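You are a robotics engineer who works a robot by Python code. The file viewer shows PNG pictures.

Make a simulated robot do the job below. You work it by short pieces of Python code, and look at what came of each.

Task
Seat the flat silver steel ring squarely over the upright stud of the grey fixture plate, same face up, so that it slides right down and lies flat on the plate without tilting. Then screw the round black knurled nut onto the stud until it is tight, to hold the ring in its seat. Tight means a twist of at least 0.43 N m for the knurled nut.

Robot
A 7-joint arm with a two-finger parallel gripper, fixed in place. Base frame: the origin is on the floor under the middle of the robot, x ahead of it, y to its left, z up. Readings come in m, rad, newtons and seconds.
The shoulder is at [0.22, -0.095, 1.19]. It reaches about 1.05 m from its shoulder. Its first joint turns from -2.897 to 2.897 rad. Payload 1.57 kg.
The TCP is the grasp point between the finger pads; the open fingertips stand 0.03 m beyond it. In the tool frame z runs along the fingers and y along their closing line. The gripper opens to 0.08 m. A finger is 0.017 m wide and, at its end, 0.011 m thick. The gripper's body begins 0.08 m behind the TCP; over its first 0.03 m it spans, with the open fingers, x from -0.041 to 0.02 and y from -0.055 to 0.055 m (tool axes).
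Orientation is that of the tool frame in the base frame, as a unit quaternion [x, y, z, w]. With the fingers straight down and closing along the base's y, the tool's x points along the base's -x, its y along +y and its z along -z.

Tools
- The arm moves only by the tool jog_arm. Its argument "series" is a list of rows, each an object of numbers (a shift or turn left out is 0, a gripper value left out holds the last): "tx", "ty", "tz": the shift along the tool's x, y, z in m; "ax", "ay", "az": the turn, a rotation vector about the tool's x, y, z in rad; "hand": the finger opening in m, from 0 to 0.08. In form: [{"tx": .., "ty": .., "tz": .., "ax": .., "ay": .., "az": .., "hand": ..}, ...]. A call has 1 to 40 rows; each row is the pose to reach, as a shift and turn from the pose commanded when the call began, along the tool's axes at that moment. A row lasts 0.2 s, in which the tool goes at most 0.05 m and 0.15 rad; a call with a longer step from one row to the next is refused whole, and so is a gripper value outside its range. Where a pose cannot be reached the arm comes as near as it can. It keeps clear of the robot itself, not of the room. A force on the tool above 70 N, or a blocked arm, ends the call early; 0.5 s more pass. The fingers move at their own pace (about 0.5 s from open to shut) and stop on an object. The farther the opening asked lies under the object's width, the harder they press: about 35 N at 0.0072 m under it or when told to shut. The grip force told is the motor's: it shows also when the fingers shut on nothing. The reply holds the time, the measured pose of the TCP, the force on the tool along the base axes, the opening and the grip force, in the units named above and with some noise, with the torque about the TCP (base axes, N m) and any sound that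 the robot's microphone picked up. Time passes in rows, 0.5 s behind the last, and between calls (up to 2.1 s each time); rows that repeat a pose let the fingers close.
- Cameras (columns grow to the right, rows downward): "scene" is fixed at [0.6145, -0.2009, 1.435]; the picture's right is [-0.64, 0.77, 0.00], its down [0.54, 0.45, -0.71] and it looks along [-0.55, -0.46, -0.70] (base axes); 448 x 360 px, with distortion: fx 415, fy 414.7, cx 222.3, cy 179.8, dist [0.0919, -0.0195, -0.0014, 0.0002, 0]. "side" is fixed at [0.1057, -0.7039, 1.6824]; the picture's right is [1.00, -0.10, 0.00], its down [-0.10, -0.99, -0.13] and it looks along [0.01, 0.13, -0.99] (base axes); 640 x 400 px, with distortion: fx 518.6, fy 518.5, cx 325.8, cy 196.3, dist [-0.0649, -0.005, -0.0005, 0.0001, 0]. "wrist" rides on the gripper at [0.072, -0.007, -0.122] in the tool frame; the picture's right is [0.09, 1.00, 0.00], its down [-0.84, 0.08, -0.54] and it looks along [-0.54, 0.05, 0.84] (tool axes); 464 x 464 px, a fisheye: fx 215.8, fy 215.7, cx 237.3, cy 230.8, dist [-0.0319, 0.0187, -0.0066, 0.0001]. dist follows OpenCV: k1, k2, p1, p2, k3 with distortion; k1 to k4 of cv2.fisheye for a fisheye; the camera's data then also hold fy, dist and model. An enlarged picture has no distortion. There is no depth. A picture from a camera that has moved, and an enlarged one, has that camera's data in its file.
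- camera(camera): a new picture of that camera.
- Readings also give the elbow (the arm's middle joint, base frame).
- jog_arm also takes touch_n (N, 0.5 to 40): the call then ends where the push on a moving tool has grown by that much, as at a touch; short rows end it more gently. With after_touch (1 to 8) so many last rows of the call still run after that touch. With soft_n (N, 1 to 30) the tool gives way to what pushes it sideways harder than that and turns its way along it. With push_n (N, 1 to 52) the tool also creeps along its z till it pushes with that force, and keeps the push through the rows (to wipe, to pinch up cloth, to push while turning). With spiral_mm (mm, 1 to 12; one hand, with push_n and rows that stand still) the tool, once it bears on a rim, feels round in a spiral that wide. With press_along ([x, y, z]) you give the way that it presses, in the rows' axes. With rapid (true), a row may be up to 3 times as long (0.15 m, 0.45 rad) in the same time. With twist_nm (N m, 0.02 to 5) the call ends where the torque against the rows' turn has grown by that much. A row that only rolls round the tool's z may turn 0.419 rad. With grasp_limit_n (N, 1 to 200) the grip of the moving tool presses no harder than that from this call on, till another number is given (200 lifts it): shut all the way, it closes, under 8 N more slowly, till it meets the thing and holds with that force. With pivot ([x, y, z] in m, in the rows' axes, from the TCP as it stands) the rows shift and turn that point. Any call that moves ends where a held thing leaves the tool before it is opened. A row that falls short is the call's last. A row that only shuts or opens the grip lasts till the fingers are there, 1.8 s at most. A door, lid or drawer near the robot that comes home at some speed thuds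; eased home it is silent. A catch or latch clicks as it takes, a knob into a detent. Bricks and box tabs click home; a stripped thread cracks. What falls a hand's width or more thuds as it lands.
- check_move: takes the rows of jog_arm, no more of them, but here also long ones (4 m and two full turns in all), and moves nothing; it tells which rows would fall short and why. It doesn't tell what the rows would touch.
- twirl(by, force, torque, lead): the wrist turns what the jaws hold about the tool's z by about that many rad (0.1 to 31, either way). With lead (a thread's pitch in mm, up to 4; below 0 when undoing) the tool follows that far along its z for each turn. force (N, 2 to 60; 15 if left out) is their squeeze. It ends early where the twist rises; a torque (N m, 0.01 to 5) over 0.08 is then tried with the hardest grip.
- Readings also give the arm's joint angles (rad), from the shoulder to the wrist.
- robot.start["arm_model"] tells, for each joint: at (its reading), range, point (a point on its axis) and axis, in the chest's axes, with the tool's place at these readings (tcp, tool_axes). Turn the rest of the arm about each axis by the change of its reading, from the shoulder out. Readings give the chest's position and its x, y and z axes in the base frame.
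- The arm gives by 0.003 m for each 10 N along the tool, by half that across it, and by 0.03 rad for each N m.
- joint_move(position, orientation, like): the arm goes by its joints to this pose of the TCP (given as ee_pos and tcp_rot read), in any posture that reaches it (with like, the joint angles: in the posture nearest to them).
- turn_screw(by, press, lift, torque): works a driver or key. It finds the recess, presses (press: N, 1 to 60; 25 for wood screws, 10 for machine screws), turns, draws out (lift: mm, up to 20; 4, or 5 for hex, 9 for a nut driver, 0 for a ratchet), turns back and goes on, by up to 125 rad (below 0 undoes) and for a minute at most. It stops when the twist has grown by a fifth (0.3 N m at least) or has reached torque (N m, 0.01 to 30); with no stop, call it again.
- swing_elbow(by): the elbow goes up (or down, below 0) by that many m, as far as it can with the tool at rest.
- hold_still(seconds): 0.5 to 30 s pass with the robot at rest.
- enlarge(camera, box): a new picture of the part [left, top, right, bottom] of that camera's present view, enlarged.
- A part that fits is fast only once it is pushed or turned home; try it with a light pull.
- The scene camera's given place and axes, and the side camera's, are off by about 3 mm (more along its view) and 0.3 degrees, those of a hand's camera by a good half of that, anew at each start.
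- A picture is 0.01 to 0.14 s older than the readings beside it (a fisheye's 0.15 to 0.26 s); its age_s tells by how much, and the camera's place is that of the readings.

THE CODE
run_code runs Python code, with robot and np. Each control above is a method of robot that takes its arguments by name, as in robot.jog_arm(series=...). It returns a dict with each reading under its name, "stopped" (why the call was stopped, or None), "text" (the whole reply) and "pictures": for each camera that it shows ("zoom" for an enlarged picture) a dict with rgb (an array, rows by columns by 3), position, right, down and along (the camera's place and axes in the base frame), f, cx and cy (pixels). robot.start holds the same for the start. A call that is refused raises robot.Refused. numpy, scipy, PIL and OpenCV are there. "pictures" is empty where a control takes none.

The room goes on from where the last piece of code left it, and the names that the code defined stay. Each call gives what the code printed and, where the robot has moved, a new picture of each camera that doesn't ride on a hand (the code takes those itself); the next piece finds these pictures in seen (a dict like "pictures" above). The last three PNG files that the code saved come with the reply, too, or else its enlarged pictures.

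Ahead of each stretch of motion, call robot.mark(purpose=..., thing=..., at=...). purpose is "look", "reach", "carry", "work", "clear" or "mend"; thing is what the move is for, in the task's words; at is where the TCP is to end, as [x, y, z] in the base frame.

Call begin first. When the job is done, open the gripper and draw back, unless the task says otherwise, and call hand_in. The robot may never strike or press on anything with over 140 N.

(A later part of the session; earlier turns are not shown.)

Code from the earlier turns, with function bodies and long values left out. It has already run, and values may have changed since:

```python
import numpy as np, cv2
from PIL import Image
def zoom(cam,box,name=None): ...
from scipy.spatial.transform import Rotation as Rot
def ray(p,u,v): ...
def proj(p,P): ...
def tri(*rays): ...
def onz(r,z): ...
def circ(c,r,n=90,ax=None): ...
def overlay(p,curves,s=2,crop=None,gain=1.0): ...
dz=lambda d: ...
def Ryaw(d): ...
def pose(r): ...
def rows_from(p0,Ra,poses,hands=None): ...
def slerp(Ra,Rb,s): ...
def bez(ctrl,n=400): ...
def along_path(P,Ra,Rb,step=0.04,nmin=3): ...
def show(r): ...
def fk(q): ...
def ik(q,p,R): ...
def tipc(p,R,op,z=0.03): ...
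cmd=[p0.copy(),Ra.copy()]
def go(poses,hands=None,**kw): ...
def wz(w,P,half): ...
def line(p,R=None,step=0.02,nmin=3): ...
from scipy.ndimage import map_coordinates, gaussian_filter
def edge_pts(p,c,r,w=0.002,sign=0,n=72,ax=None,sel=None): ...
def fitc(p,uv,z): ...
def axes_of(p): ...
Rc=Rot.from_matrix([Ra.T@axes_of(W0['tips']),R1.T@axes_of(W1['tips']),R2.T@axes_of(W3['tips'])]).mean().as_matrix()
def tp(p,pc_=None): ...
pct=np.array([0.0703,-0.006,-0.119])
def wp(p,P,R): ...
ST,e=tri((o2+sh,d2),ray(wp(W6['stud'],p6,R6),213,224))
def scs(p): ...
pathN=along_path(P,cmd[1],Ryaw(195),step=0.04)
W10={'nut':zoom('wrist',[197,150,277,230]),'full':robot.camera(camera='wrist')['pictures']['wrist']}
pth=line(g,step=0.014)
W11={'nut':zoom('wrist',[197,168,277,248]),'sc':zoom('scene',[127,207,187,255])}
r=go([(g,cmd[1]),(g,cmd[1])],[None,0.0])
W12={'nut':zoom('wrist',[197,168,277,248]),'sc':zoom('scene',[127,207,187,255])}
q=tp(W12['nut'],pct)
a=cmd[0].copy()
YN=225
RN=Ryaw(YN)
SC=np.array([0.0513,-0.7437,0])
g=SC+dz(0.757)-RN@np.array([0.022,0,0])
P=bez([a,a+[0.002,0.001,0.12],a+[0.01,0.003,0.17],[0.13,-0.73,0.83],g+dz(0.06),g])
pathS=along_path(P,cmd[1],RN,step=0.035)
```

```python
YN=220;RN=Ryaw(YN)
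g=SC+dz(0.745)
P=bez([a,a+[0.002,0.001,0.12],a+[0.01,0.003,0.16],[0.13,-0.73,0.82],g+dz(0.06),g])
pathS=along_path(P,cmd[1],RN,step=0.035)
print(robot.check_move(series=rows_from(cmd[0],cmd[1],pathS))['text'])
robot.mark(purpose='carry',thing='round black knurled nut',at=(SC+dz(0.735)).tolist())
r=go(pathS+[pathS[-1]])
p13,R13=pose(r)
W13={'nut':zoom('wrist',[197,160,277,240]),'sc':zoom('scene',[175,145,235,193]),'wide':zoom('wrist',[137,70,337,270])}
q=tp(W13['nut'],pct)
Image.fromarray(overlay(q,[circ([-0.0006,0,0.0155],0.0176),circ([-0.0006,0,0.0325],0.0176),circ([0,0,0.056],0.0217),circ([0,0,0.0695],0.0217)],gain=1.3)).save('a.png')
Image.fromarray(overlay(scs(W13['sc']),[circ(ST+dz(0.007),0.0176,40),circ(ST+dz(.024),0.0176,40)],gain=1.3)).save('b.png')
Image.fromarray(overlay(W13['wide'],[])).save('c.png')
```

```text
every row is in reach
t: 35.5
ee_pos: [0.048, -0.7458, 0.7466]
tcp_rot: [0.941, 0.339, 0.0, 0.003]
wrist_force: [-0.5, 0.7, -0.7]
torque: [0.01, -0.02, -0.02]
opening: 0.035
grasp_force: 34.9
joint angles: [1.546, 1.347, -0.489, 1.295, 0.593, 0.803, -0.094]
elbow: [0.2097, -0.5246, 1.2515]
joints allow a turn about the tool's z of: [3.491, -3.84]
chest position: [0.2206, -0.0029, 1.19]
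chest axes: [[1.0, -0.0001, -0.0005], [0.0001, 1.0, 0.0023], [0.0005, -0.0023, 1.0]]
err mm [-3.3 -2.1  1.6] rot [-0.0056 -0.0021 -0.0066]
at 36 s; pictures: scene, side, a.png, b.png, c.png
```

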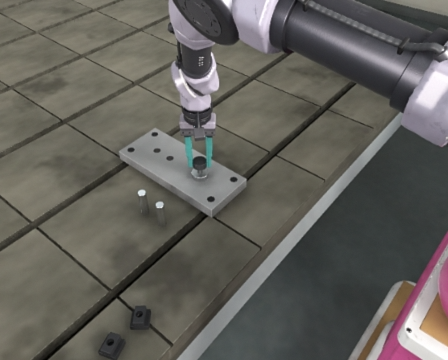

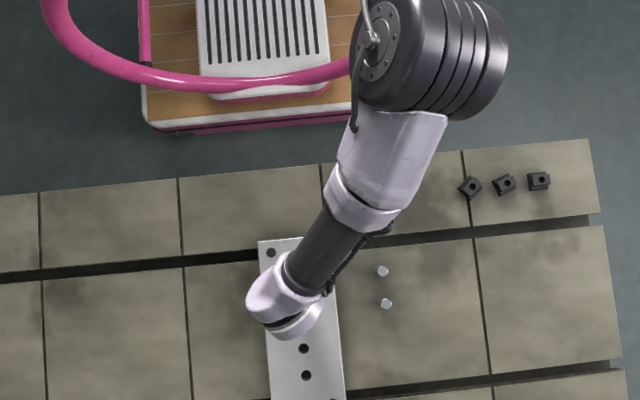

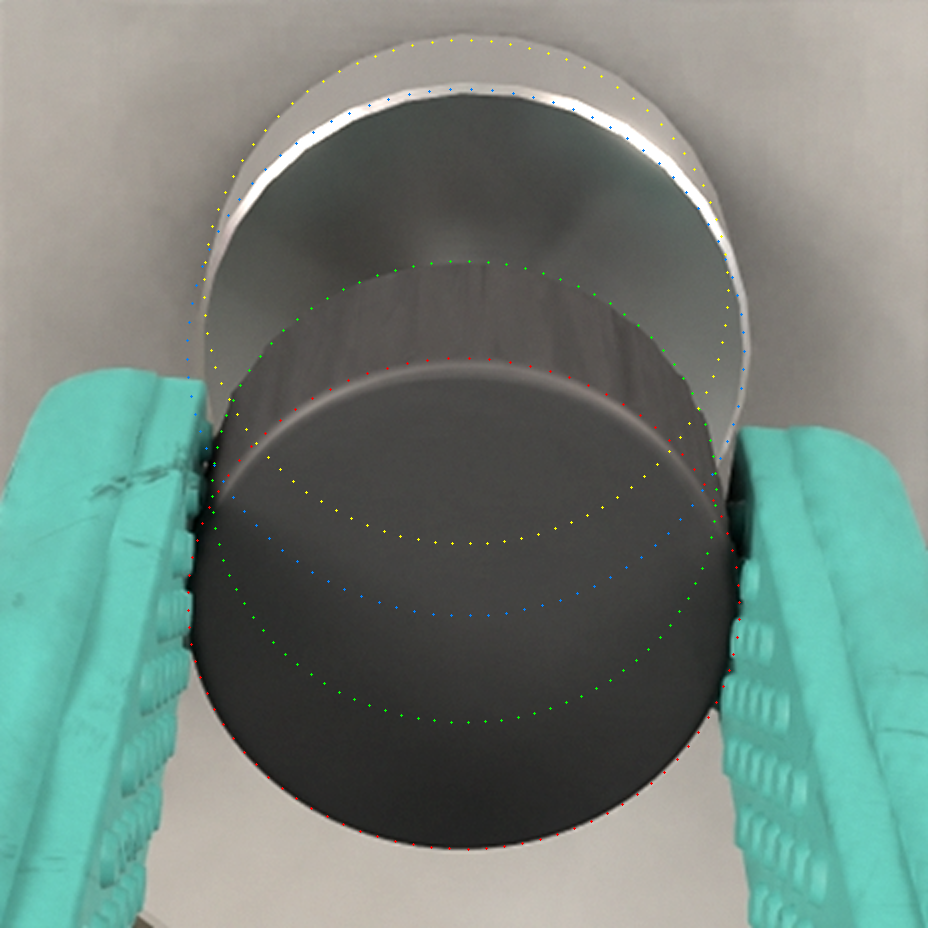

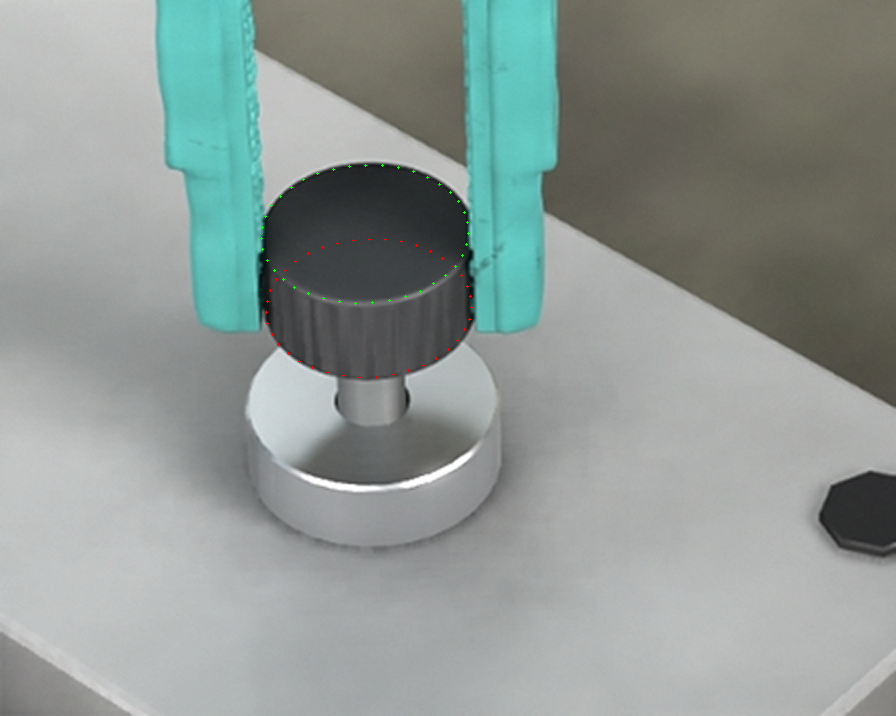

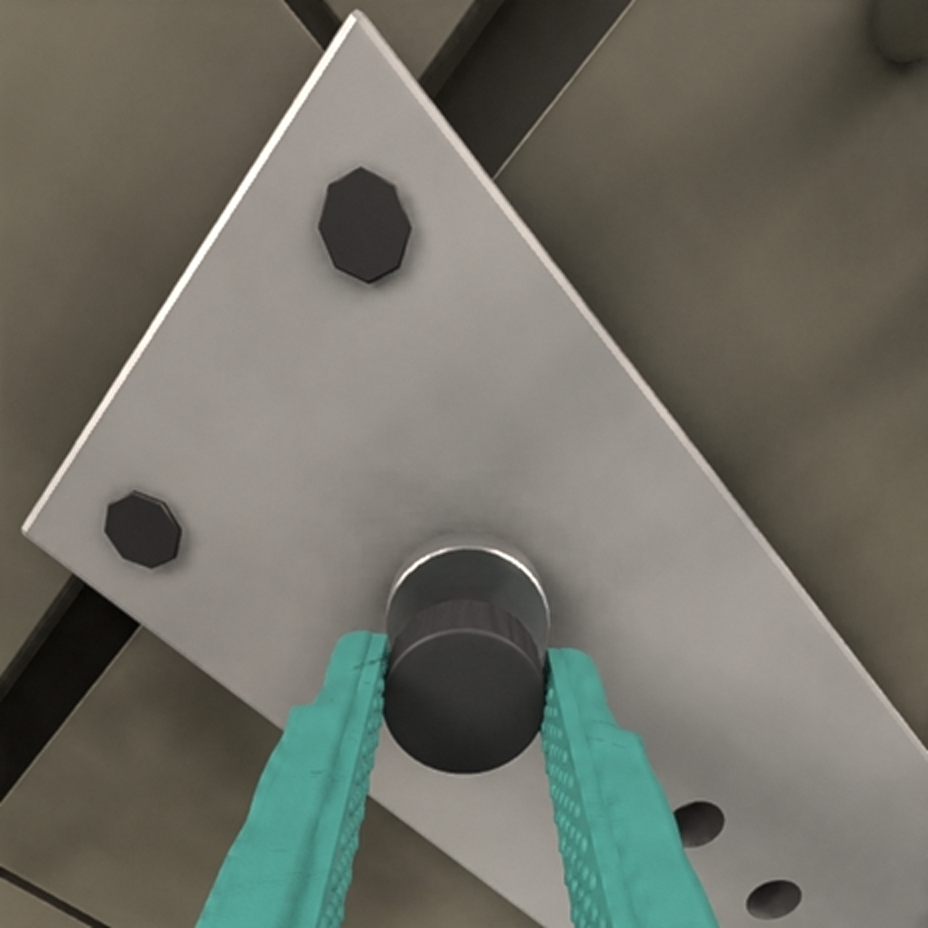

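```python
print(Rot.from_matrix(axes_of(W13['nut'])@(cmd[1]@Rc).T).as_rotvec(), Rot.from_matrix(fk(r['joint angles'])[1]@cmd[1].T).as_rotvec(), fk(r['joint angles'])[0])
a=cmd[0].copy();b=a+cmd[1]@np.array([0.0004,0.0006,0])
RB=Rot.from_rotvec([0.003,0.001,0]).as_matrix()@cmd[1]
zs=[0.002,0.0045,0.0065,0.008,0.0095,0.011,0.0125,0.014,0.0155,0.017,0.0185,0.02,0.0215,0.023]
r=go([(b-dz(z),RB) for z in zs],touch_n=5)
W14={'nut':zoom('wrist',[197,160,277,240]),'sc':zoom('scene',[175,145,235,193])}
q=tp(W14['nut'],pct)
Image.fromarray(overlay(q,[circ([-0.0006,0,0.0155],0.0176),circ([-0.0006,0,0.0325],0.0176)],gain=1.3)).save('a.png')
h=r['ee_pos'][2]-0.7466
Image.fromarray(overlay(scs(W14['sc']),[circ(ST+dz(0.007+h),0.0176,40),circ(ST+dz(.024+h),0.0176,40)],gain=1.3)).save('b.png')
```

```text
[-0.0057 -0.0006 -0.0029] [-0.0062  0.0009 -0.0047] [ 0.0483 -0.7426  0.7485]
t: 37.0
ee_pos: [0.0504, -0.7456, 0.7428]
tcp_rot: [0.94, 0.342, 0.0, -0.003]
wrist_force: [0.3, 0.6, 0.5]
torque: [0.03, -0.01, 0.03]
opening: 0.0349
grasp_force: 35.1
joint angles: [1.543, 1.358, -0.49, 1.283, 0.585, 0.815, -0.091]
elbow: [0.212, -0.5275, 1.25]
joints allow a turn about the tool's z of: [3.491, -3.84]
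chest position: [0.2207, -0.0027, 1.19]
chest axes: [[1.0, 0.0, -0.0005], [0.0, 1.0, 0.0021], [0.0005, -0.0021, 1.0]]
stopped in row 5: the force on the tool changed by as much as was asked; the commanded pose now lies on the row's line, as far along as the tool got
err mm [-1.5921 -1.6975 20.8   ] rot [ 0.0026  0.0011 -0.0002]
at 37 s; pictures: scene, side, a.png, b.png
```

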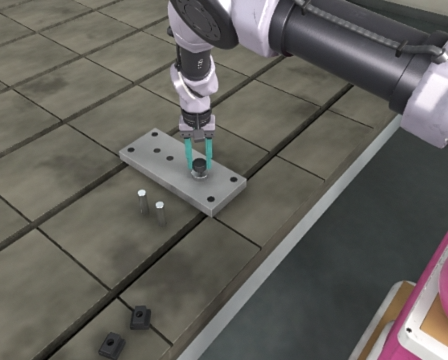

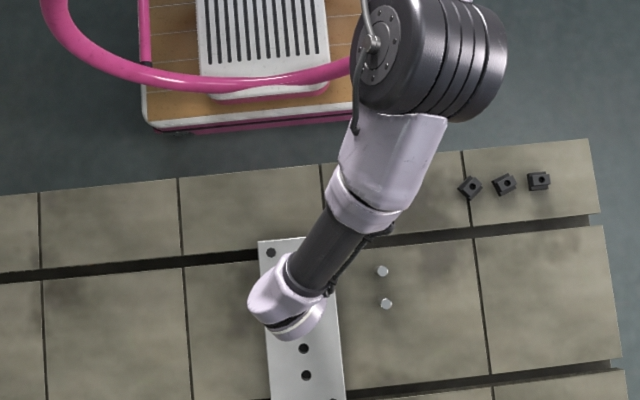

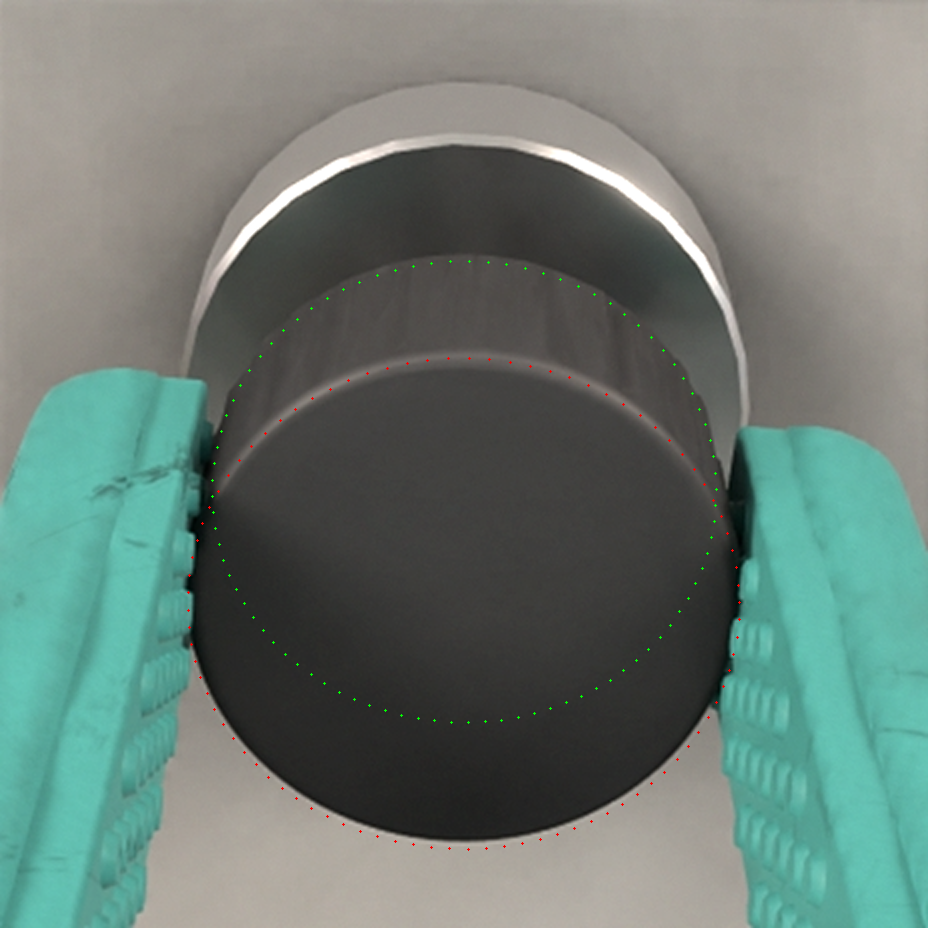

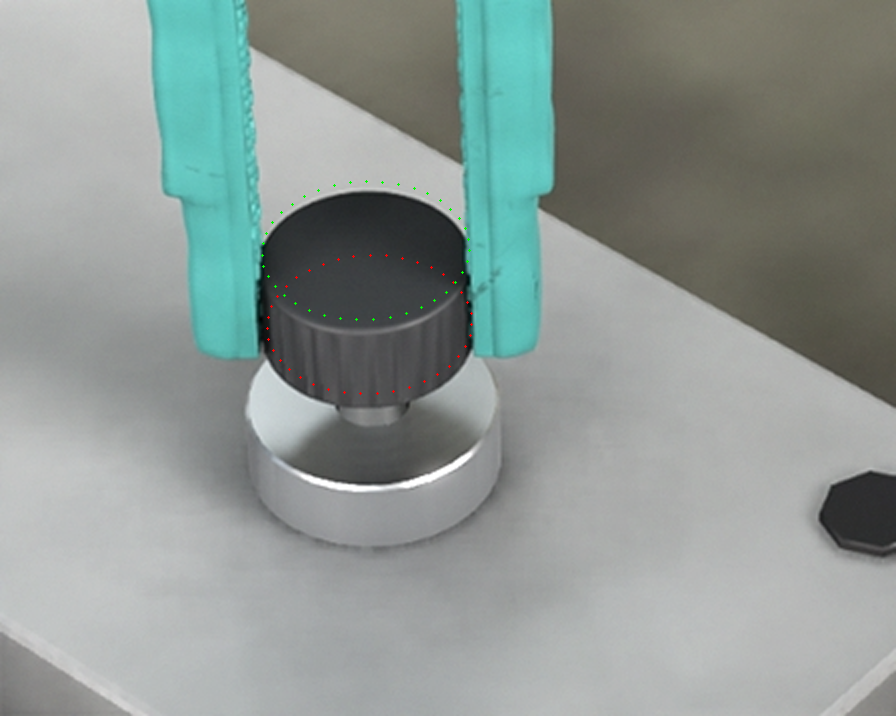

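```python
robot.mark(purpose='work',thing='round black knurled nut',at=[0.05,-0.7445,0.726])
angs=[0.1,0.3]+list(np.arange(0.6,3.01,0.3))+[3.14]
r=robot.jog_arm(series=[dict(ty=-0.0002,az=float(x)) for x in angs],push_n=5,twist_nm=0.2)
print(r['text'])
W15={'nut':zoom('wrist',[197,160,277,240]),'sc':zoom('scene',[175,145,235,193])}
q=tp(W15['nut'],pct)
Image.fromarray(overlay(q,[circ([-0.0,0,0.0155],0.0176),circ([-0.0,0,0.0325],0.0176)],gain=1.3)).save('a.png')
Image.fromarray(overlay(scs(W15['sc']),[circ(ST+dz(0.0),0.0176,40),circ(ST+dz(.0175),0.0176,40)],gain=1.3)).save('b.png')
```

```text
t: 39.9
ee_pos: [0.0506, -0.7448, 0.7412]
tcp_rot: [-0.342, 0.94, -0.001, 0.001]
wrist_force: [-2.4, -0.8, 3.7]
torque: [-0.21, -0.18, 0.05]
opening: 0.0349
grasp_force: 34.3
joint angles: [1.288, 1.606, -1.044, 1.285, 1.107, 1.243, 2.69]
elbow: [0.3066, -0.5206, 1.1511]
joints allow a turn about the tool's z of: [0.349, -6.283]
chest position: [0.2206, -0.0027, 1.19]
chest axes: [[1.0, 0.0, -0.0005], [0.0, 1.0, 0.0021], [0.0005, -0.0021, 1.0]]
at 40 s; pictures: scene, side, a.png, b.png
```

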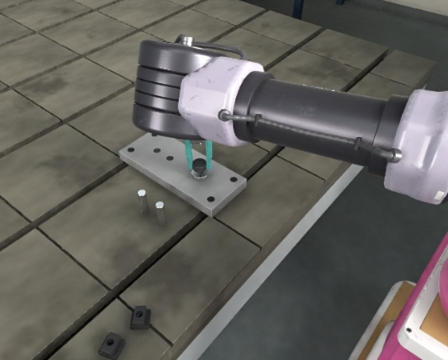

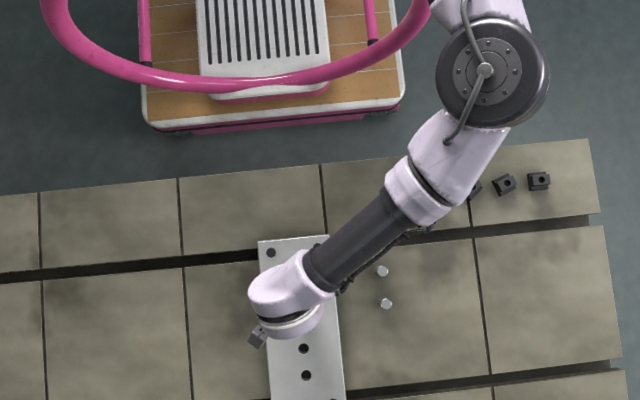

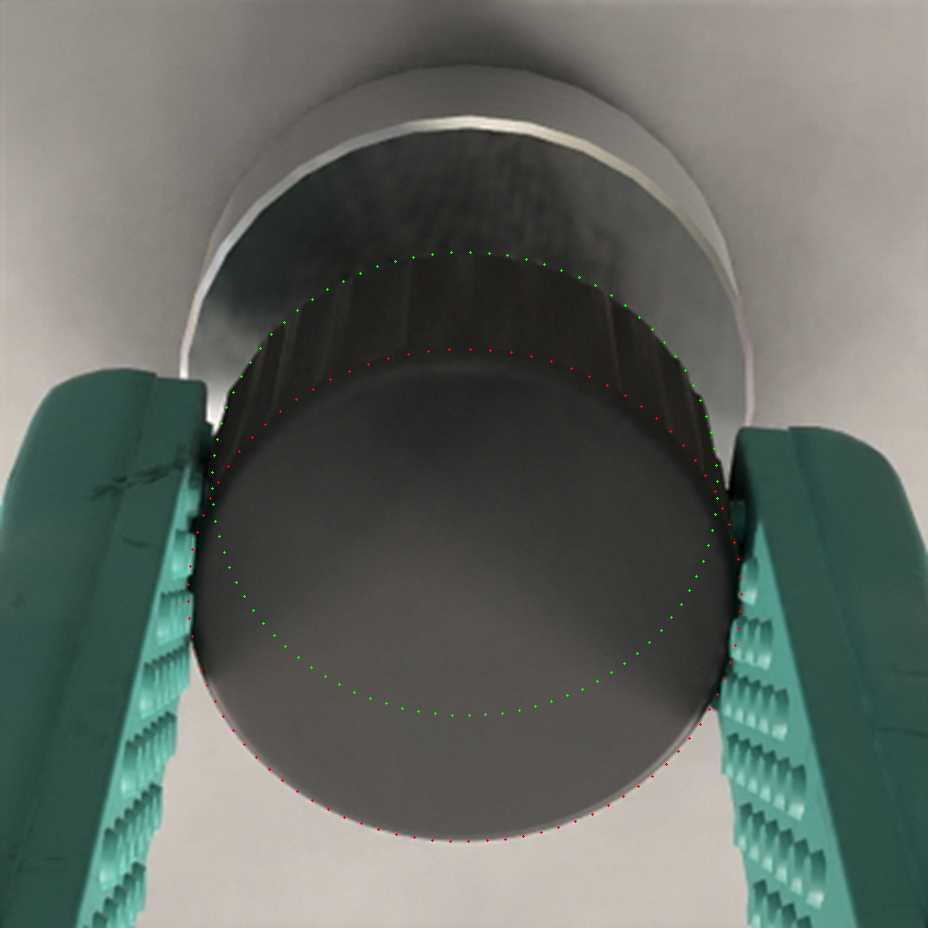

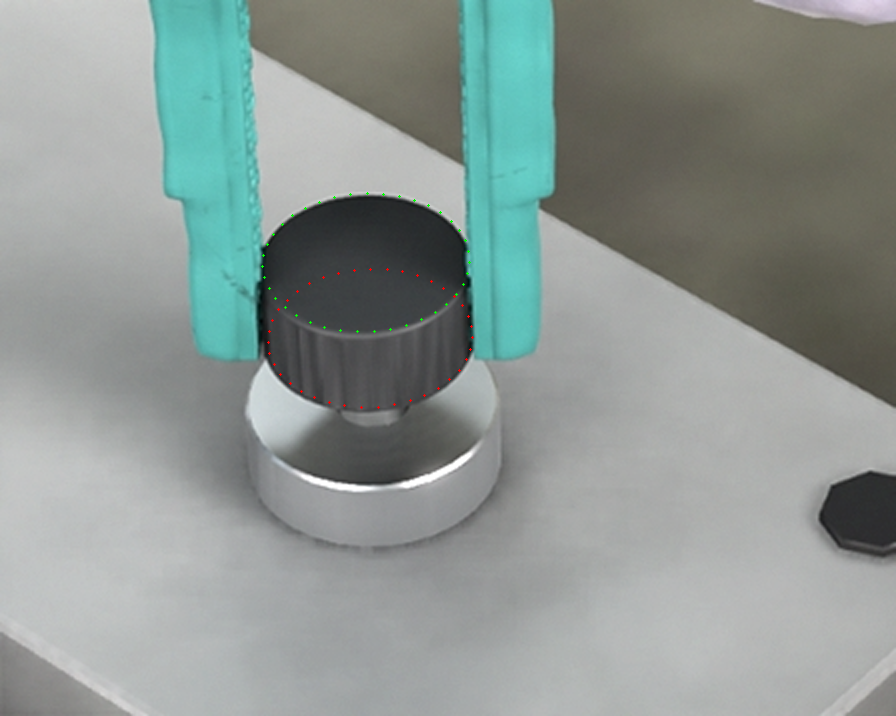

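```python
def nut_top(p):
    g=p['rgb'].astype(float).mean(2)[:,178:188].mean(1)
    g=gaussian_filter(g,0.7);d=np.gradient(g);i=70+np.argmin(d[70:150]);w=np.clip(-d[i-2:i+3],0,None)
    return (w*np.arange(i-2,i+3)).sum()/w.sum()
k=(proj(scs(W15['sc']),ST)[0,1]-proj(scs(W15['sc']),ST+dz(0.001))[0,1])
print(k,[nut_top(w['sc'])/k for w in (W13,W14,W15)])
r=robot.twirl(by=25.0,force=15,torque=0.55,lead=1.75)
print(r['text'])
W16={'nut':zoom('wrist',[197,160,277,240]),'sc':zoom('scene',[175,145,235,193])}
print(nut_top(W16['sc'])/k)
q=tp(W16['nut'],pct)
Image.fromarray(overlay(q,[circ([-0.0,0,0.0155],0.0176),circ([-0.0,0,0.0325],0.0176)],gain=1.3)).save('a.png')
Image.fromarray(overlay(scs(W16['sc']),[circ(ST+dz(-0.0075),0.0176,40),circ(ST+dz(.010),0.0176,40)],gain=1.3)).save('b.png')
```

```text
2.136086846547528 [np.float64(37.89868751899926), np.float64(44.609235253311454), np.float64(45.52256592625483)]
t: 101.7
ee_pos: [0.0505, -0.7447, 0.7371]
tcp_rot: [-0.398, 0.917, -0.002, 0.001]
wrist_force: [-0.4, 0.3, -0.2]
mean force: [0.29, 0.32, -1.07]
torque: [0.04, 0.0, 0.0]
opening: 0.0546
grasp_force: 0.0
joint angles: [1.333, 1.548, -0.923, 1.281, 1.031, 1.129, 2.623]
elbow: [0.2898, -0.5257, 1.1758]
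chest position: [0.2207, -0.0028, 1.19]
chest axes: [[1.0, 0.0, -0.0006], [0.0, 1.0, 0.0022], [0.0006, -0.0022, 1.0]]
fingers rolled: 24.993
strokes: 9
52.58198081728374
at 102 s; pictures: scene, side, a.png, b.png
```

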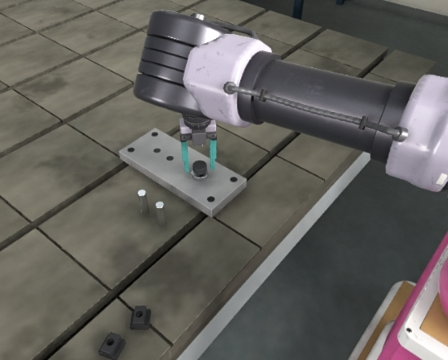

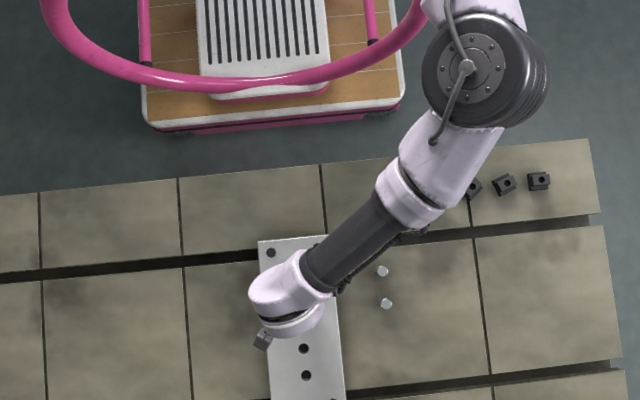

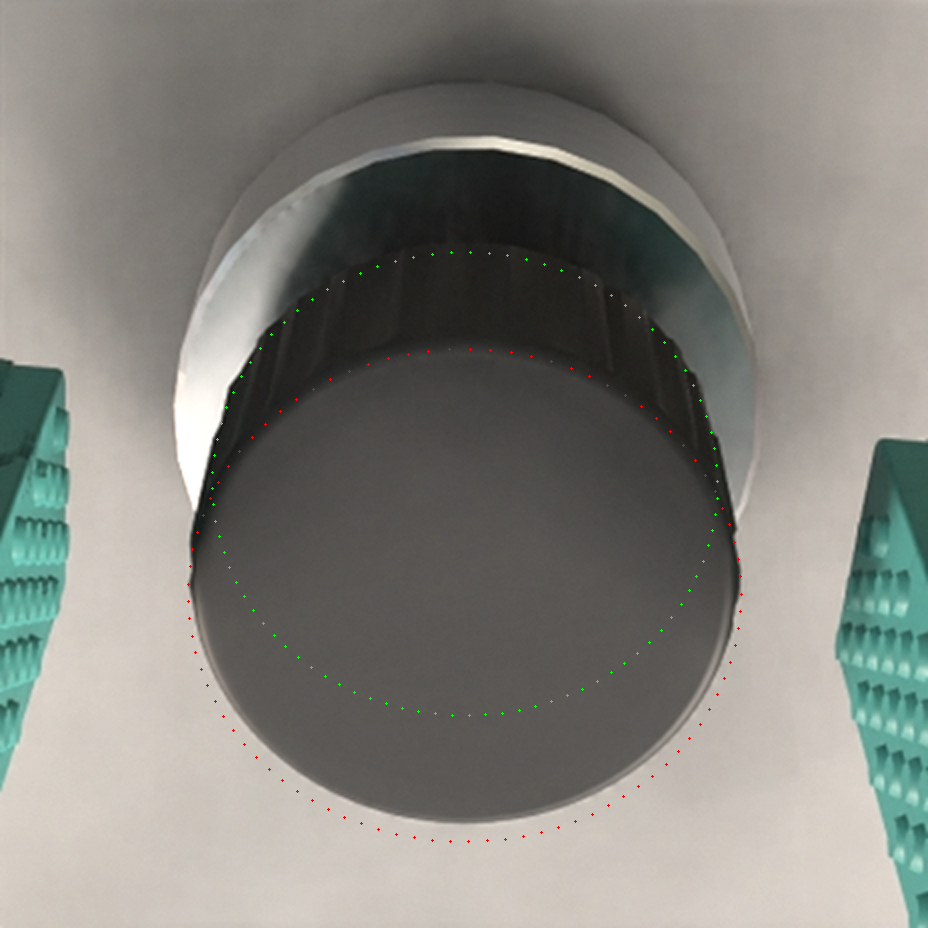

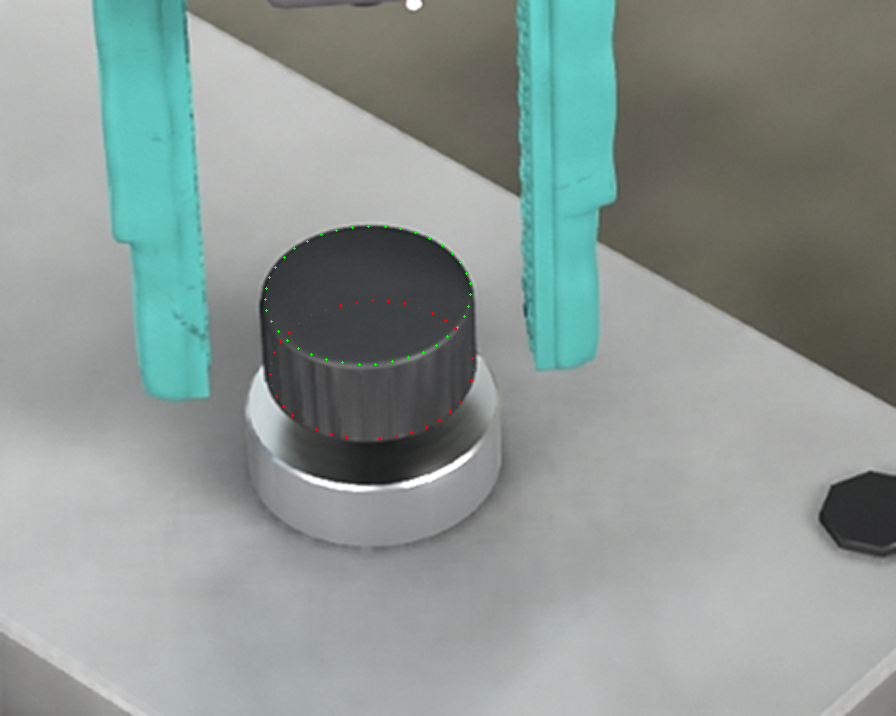

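```python
r=robot.twirl(by=31.0,force=15,torque=0.55,lead=1.75)
print(r['text']);print(r['stopped'])
W17={'nut':zoom('wrist',[197,160,277,240]),'sc':zoom('scene',[175,145,235,193])}
print(nut_top(W17['sc'])/k)
q=tp(W17['nut'],pct)
Image.fromarray(overlay(q,[circ([-0.0,0,0.018],0.0176),circ([-0.0,0,0.035],0.0176)],gain=1.3)).save('a.png')
Image.fromarray(overlay(scs(W17['sc']),[circ(ST+dz(-0.0158),0.0176,40),circ(ST+dz(.0017),0.0176,40)],gain=1.3)).save('b.png')
```

```text
t: 164.6
ee_pos: [0.0507, -0.7446, 0.7314]
tcp_rot: [-0.315, 0.949, -0.006, -0.003]
wrist_force: [-0.2, -0.3, 0.1]
mean force: [-0.31, 1.41, -1.11]
torque: [0.01, -0.01, 0.01]
opening: 0.0546
grasp_force: 0.0
joint angles: [1.33, 1.562, -0.932, 1.279, 1.061, 1.124, 2.793]
elbow: [0.2913, -0.524, 1.1702]
chest position: [0.2207, -0.0028, 1.19]
chest axes: [[1.0, 0.0, -0.0006], [0.0, 1.0, 0.0022], [0.0006, -0.0022, 1.0]]
fingers rolled: 25.307
strokes: 9
None
59.67667426219379
at 165 s; pictures: scene, side, a.png, b.png
```

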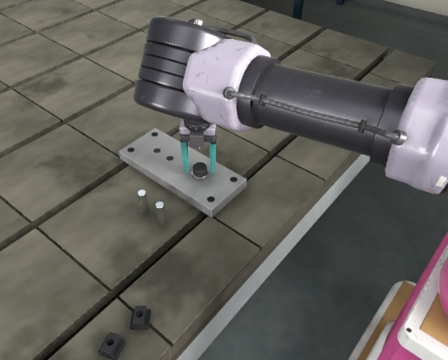

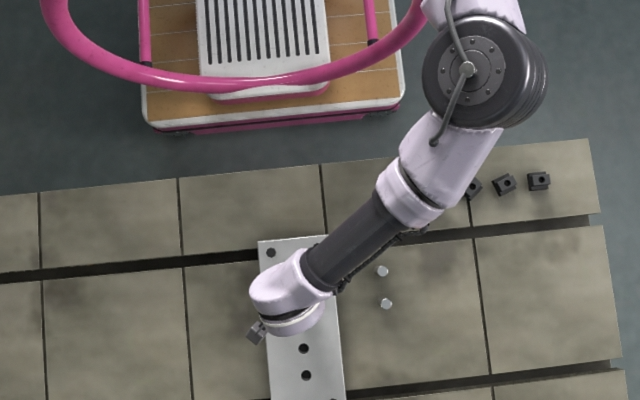

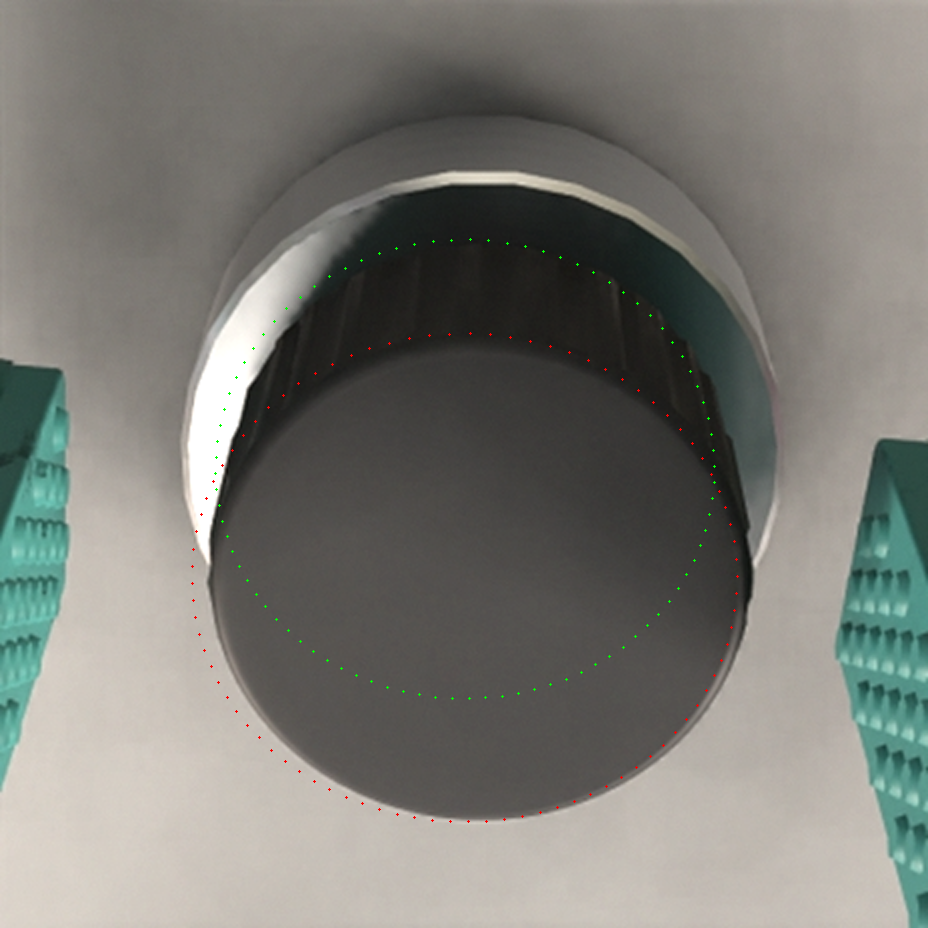

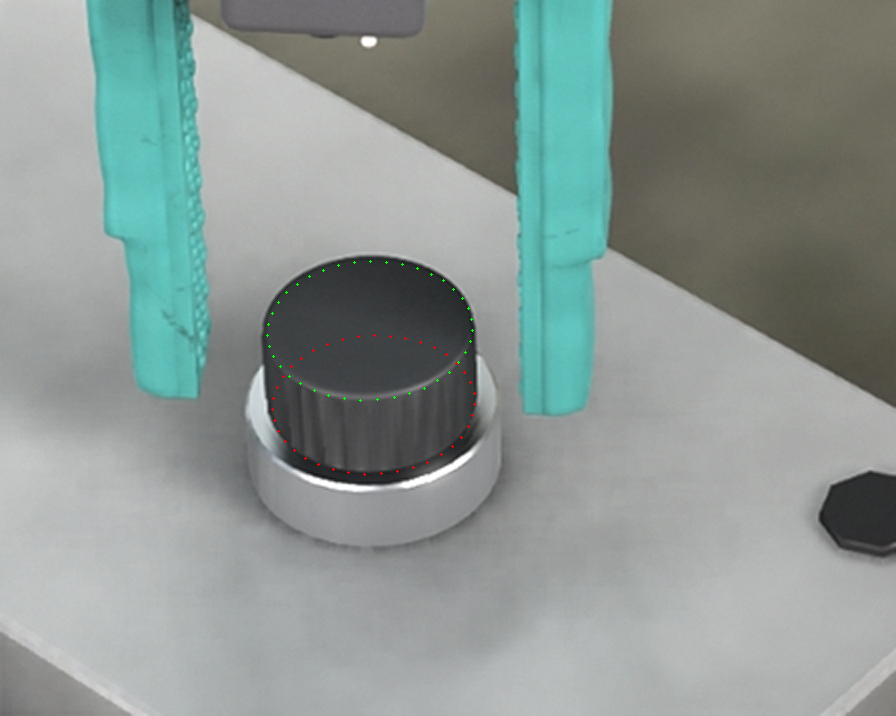

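```python
p17,R17=pose(r)
Rm=Rot.from_matrix([R17,axes_of(W17['nut'])@Rc.T]).mean().as_matrix()
print(R17[:,2],Rm[:,2])
corr=0.7*np.cross(Rm[:,2],[0,0,-1.]);Rl=Rot.from_rotvec(corr).as_matrix()@Rm
nutc=Rm@np.array([0,0.0009,0.027]);tgt=nutc-Rl@np.array([0,0,0.024])
print(corr,tgt)
angs=[0.15,0.5,0.9,1.3,1.7,2.1,2.5,2.85,3.0]
# lean and shift are made in the first short row, the rest only rolls
poses=[(tgt,Rl@Rot.from_rotvec([0,0,-x+0.02]).as_matrix()) for x in angs]
rows=rows_from(np.zeros(3),Rm,poses,[0.046]+[None]*8)
print(robot.check_move(series=rows)['text'])
r=robot.jog_arm(series=rows);print(r['text'])
W18={'nut':zoom('wrist',[197,160,277,240]),'sc':zoom('scene',[175,145,235,193])}
q=tp(W18['nut'],pct)
Image.fromarray(overlay(q,[circ([-0.0,0,0.0165],0.0176),circ([-0.0,0,0.0335],0.0176)],gain=1.3)).save('a.png')
Image.fromarray(overlay(scs(W18['sc']),[],gain=1.3)).save('b.png')
```

```text
[-0.0019 -0.0133 -0.9999] [-0.0006 -0.0125 -0.9999]
[ 0.0087 -0.0004  0.    ] [-0.0006  0.0005 -0.003 ]
every row is in reach
t: 167.2
ee_pos: [0.0484, -0.7458, 0.7275]
tcp_rot: [0.972, 0.237, 0.002, 0.003]
wrist_force: [0.0, 0.5, 0.1]
torque: [0.02, -0.01, 0.0]
opening: 0.0463
grasp_force: 0.0
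joint angles: [1.63, 1.353, -0.344, 1.265, 0.424, 0.723, 0.255]
elbow: [0.1827, -0.5259, 1.2484]
joints allow a turn about the tool's z of: [3.316, -4.189]
chest position: [0.2207, -0.0016, 1.1892]
chest axes: [[1.0, 0.0, -0.0005], [0.0, 1.0, 0.0021], [0.0005, -0.0021, 1.0]]
at 167 s; pictures: scene, side, a.png, b.png
```

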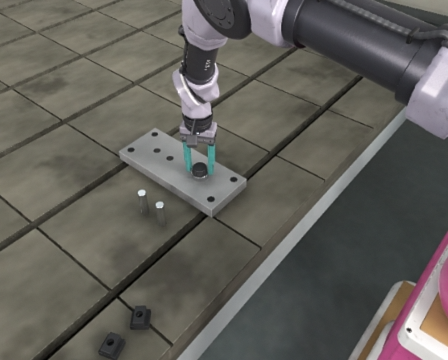

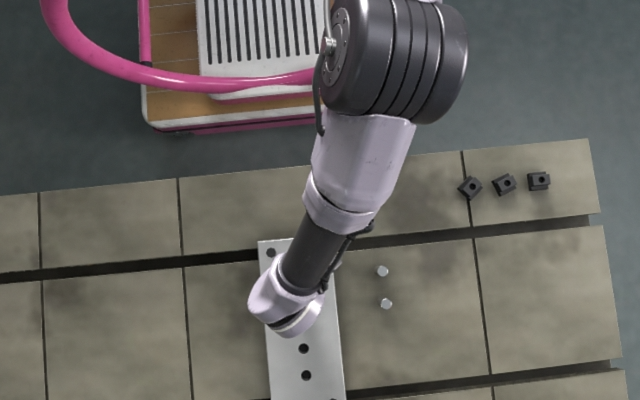

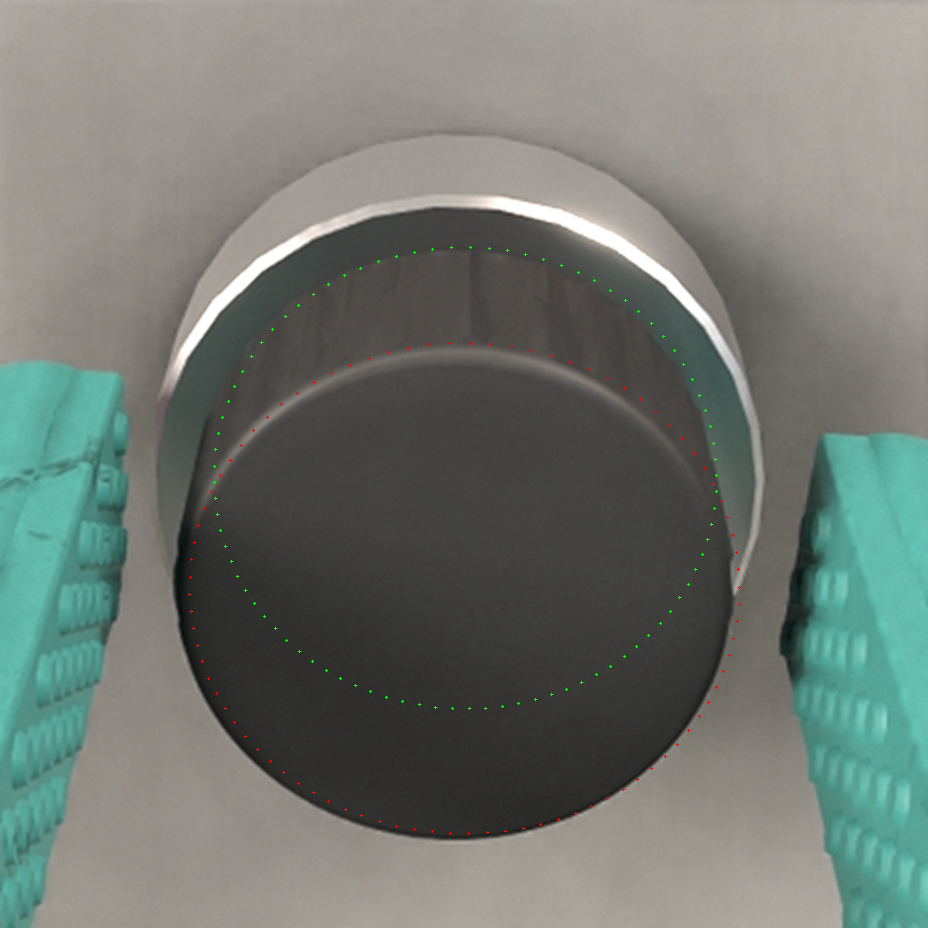

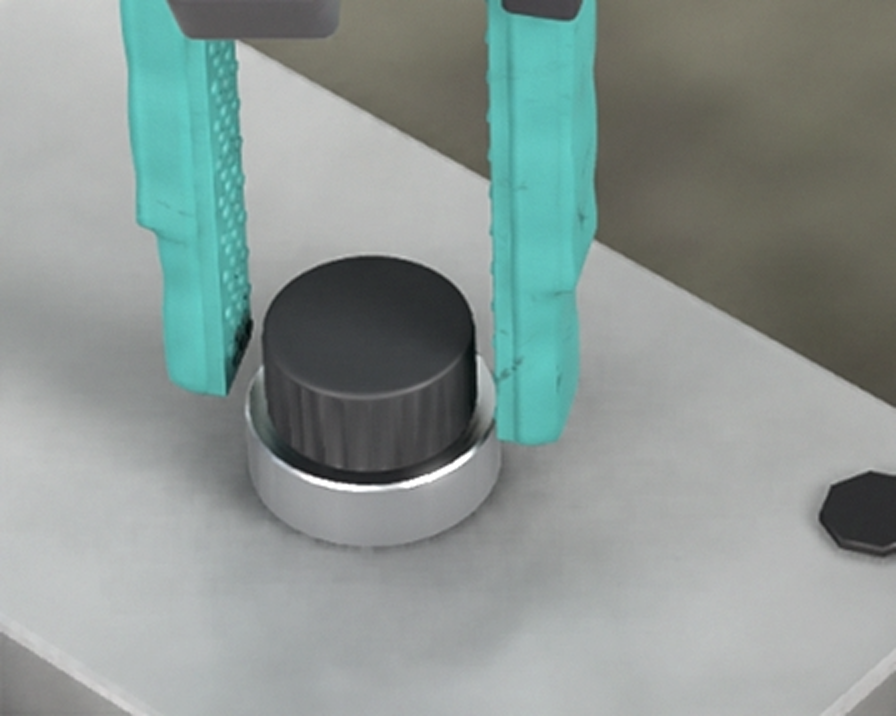

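```python
r=robot.twirl(by=12.0,force=15,torque=0.58,lead=1.75)
print(r['text']);print(r['stopped'])
W19={'nut':zoom('wrist',[197,160,277,240]),'sc':zoom('scene',[175,145,235,193])}
print(nut_top(W19['sc'])/k)
q=tp(W19['nut'],pct)
Image.fromarray(overlay(q,[circ([-0.0,0,0.018],0.0176),circ([-0.0,0,0.035],0.0176)],gain=1.3)).save('a.png')
Image.fromarray(overlay(scs(W19['sc']),[circ(ST+dz(-0.0158),0.0176,40),circ(ST+dz(.0017),0.0176,40)],gain=1.3)).save('b.png')
```

```text
t: 188.6
ee_pos: [0.0509, -0.745, 0.728]
tcp_rot: [0.985, 0.171, 0.003, 0.001]
wrist_force: [0.8, 0.7, 0.6]
mean force: [-0.27, 0.03, 0.25]
torque: [-0.01, -0.01, 0.02]
opening: 0.0554
grasp_force: 0.0
joint angles: [1.604, 1.361, -0.387, 1.264, 0.482, 0.749, 0.347]
elbow: [0.1903, -0.5283, 1.2422]
chest position: [0.2208, -0.0016, 1.1892]
chest axes: [[1.0, 0.0, -0.0005], [0.0, 1.0, 0.0022], [0.0005, -0.0022, 1.0]]
fingers rolled: 2.147
strokes: 5
stopped: the twist at the wrist rose to the torque asked for
the twist at the wrist rose to the torque asked for
60.297429704590556
at 189 s; pictures: scene, side, a.png, b.png
```

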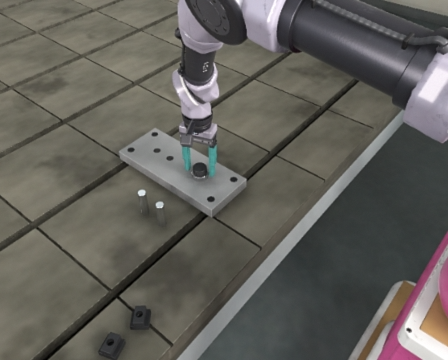

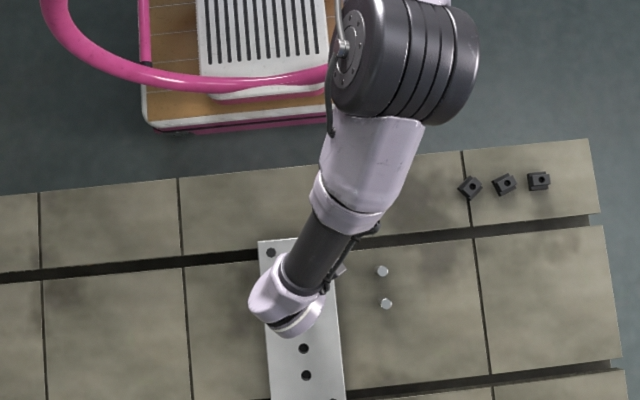

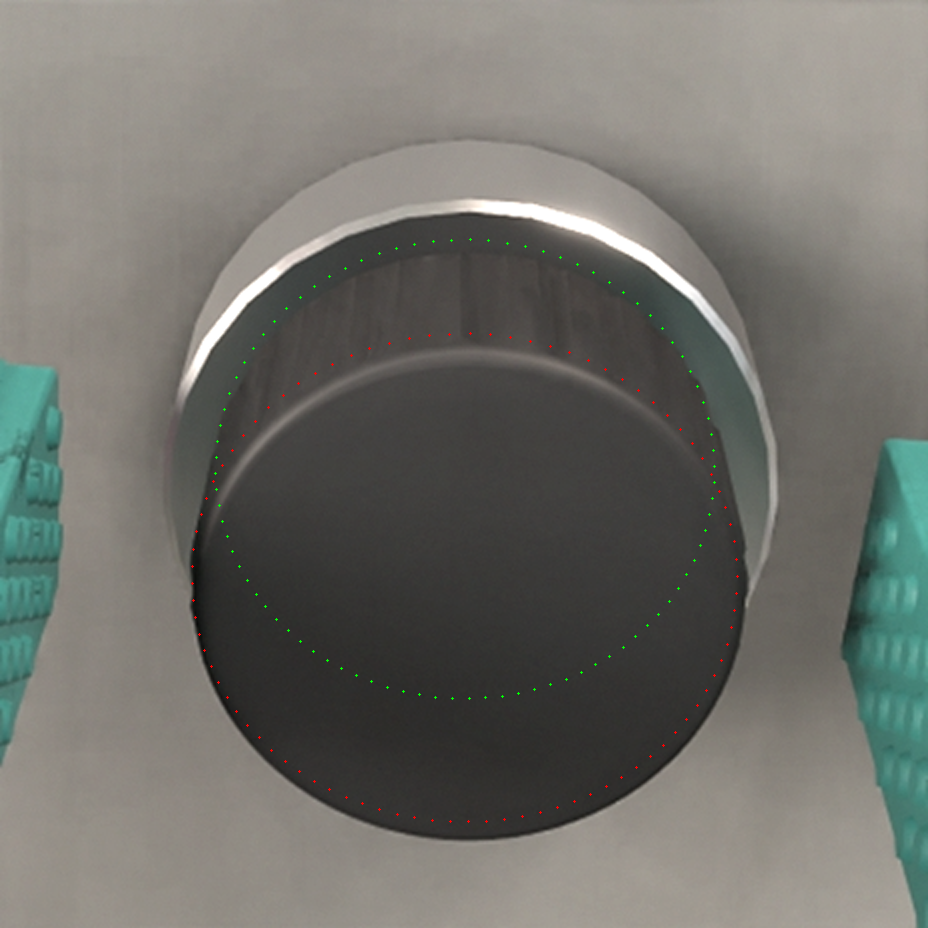

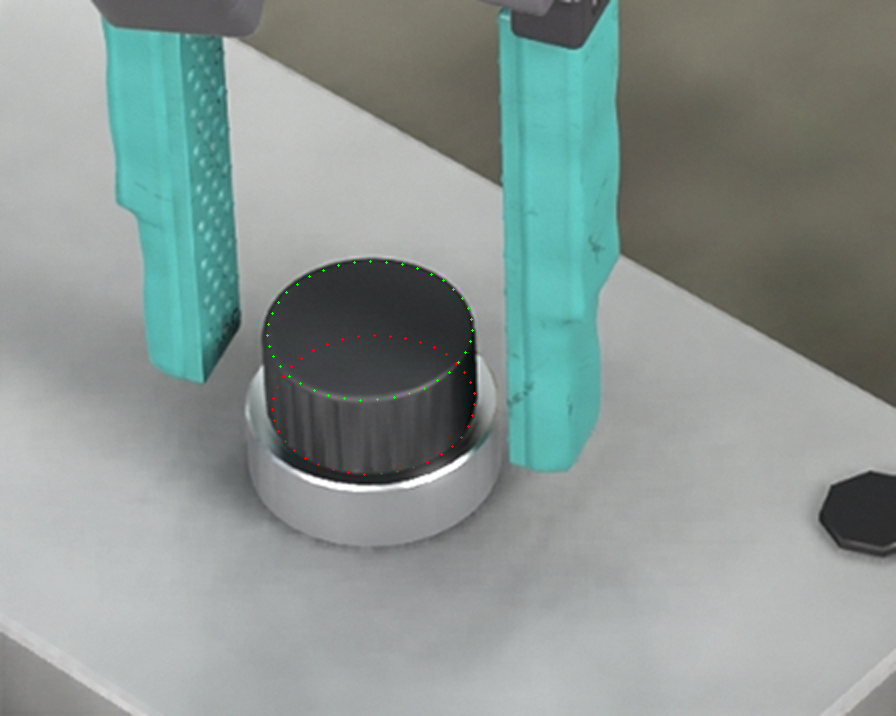

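```python
p19,R19=pose(r);cmd[0],cmd[1]=p19.copy(),R19.copy()
g=p19+dz(0.14)
robot.mark(purpose='clear',thing='round black knurled nut',at=g.tolist())
pth=line(g,step=0.04)
r=go(pth,[0.08]+[None]*(len(pth)-1))
F={'sc':zoom('scene',[175,145,235,193]),'all':zoom('scene',[60,110,310,360])}
print(nut_top(F['sc'])/k)
Image.fromarray(overlay(scs(F['sc']),[circ(ST+dz(-0.0295),0.0217,40),circ(ST+dz(-.0158),0.0217,40)],gain=1.3)).save('a.png')
Image.fromarray(overlay(F['all'],[circ([0.2088,-0.724,0.7232],0.009,10),circ([0.2091,-0.7838,0.7238],0.009,10)])).save('b.png')
```

```text
t: 190.3
ee_pos: [0.0506, -0.746, 0.8665]
tcp_rot: [0.985, 0.171, 0.003, 0.0]
wrist_force: [0.5, 0.3, 0.3]
torque: [0.02, -0.02, 0.02]
opening: 0.0798
grasp_force: 0.1
joint angles: [1.552, 1.114, -0.459, 1.408, 0.384, 0.892, 0.325]
elbow: [0.2111, -0.5017, 1.3492]
joints allow a turn about the tool's z of: [3.316, -4.189]
chest position: [0.2208, -0.0016, 1.1892]
chest axes: [[1.0, 0.0, -0.0005], [0.0, 1.0, 0.0021], [0.0005, -0.0021, 1.0]]
err mm [-0.3 -1.  -1.5] rot [0.002  0.0003 0.    ]
60.26380915047045
at 190 s; pictures: scene, side, a.png, b.png
```

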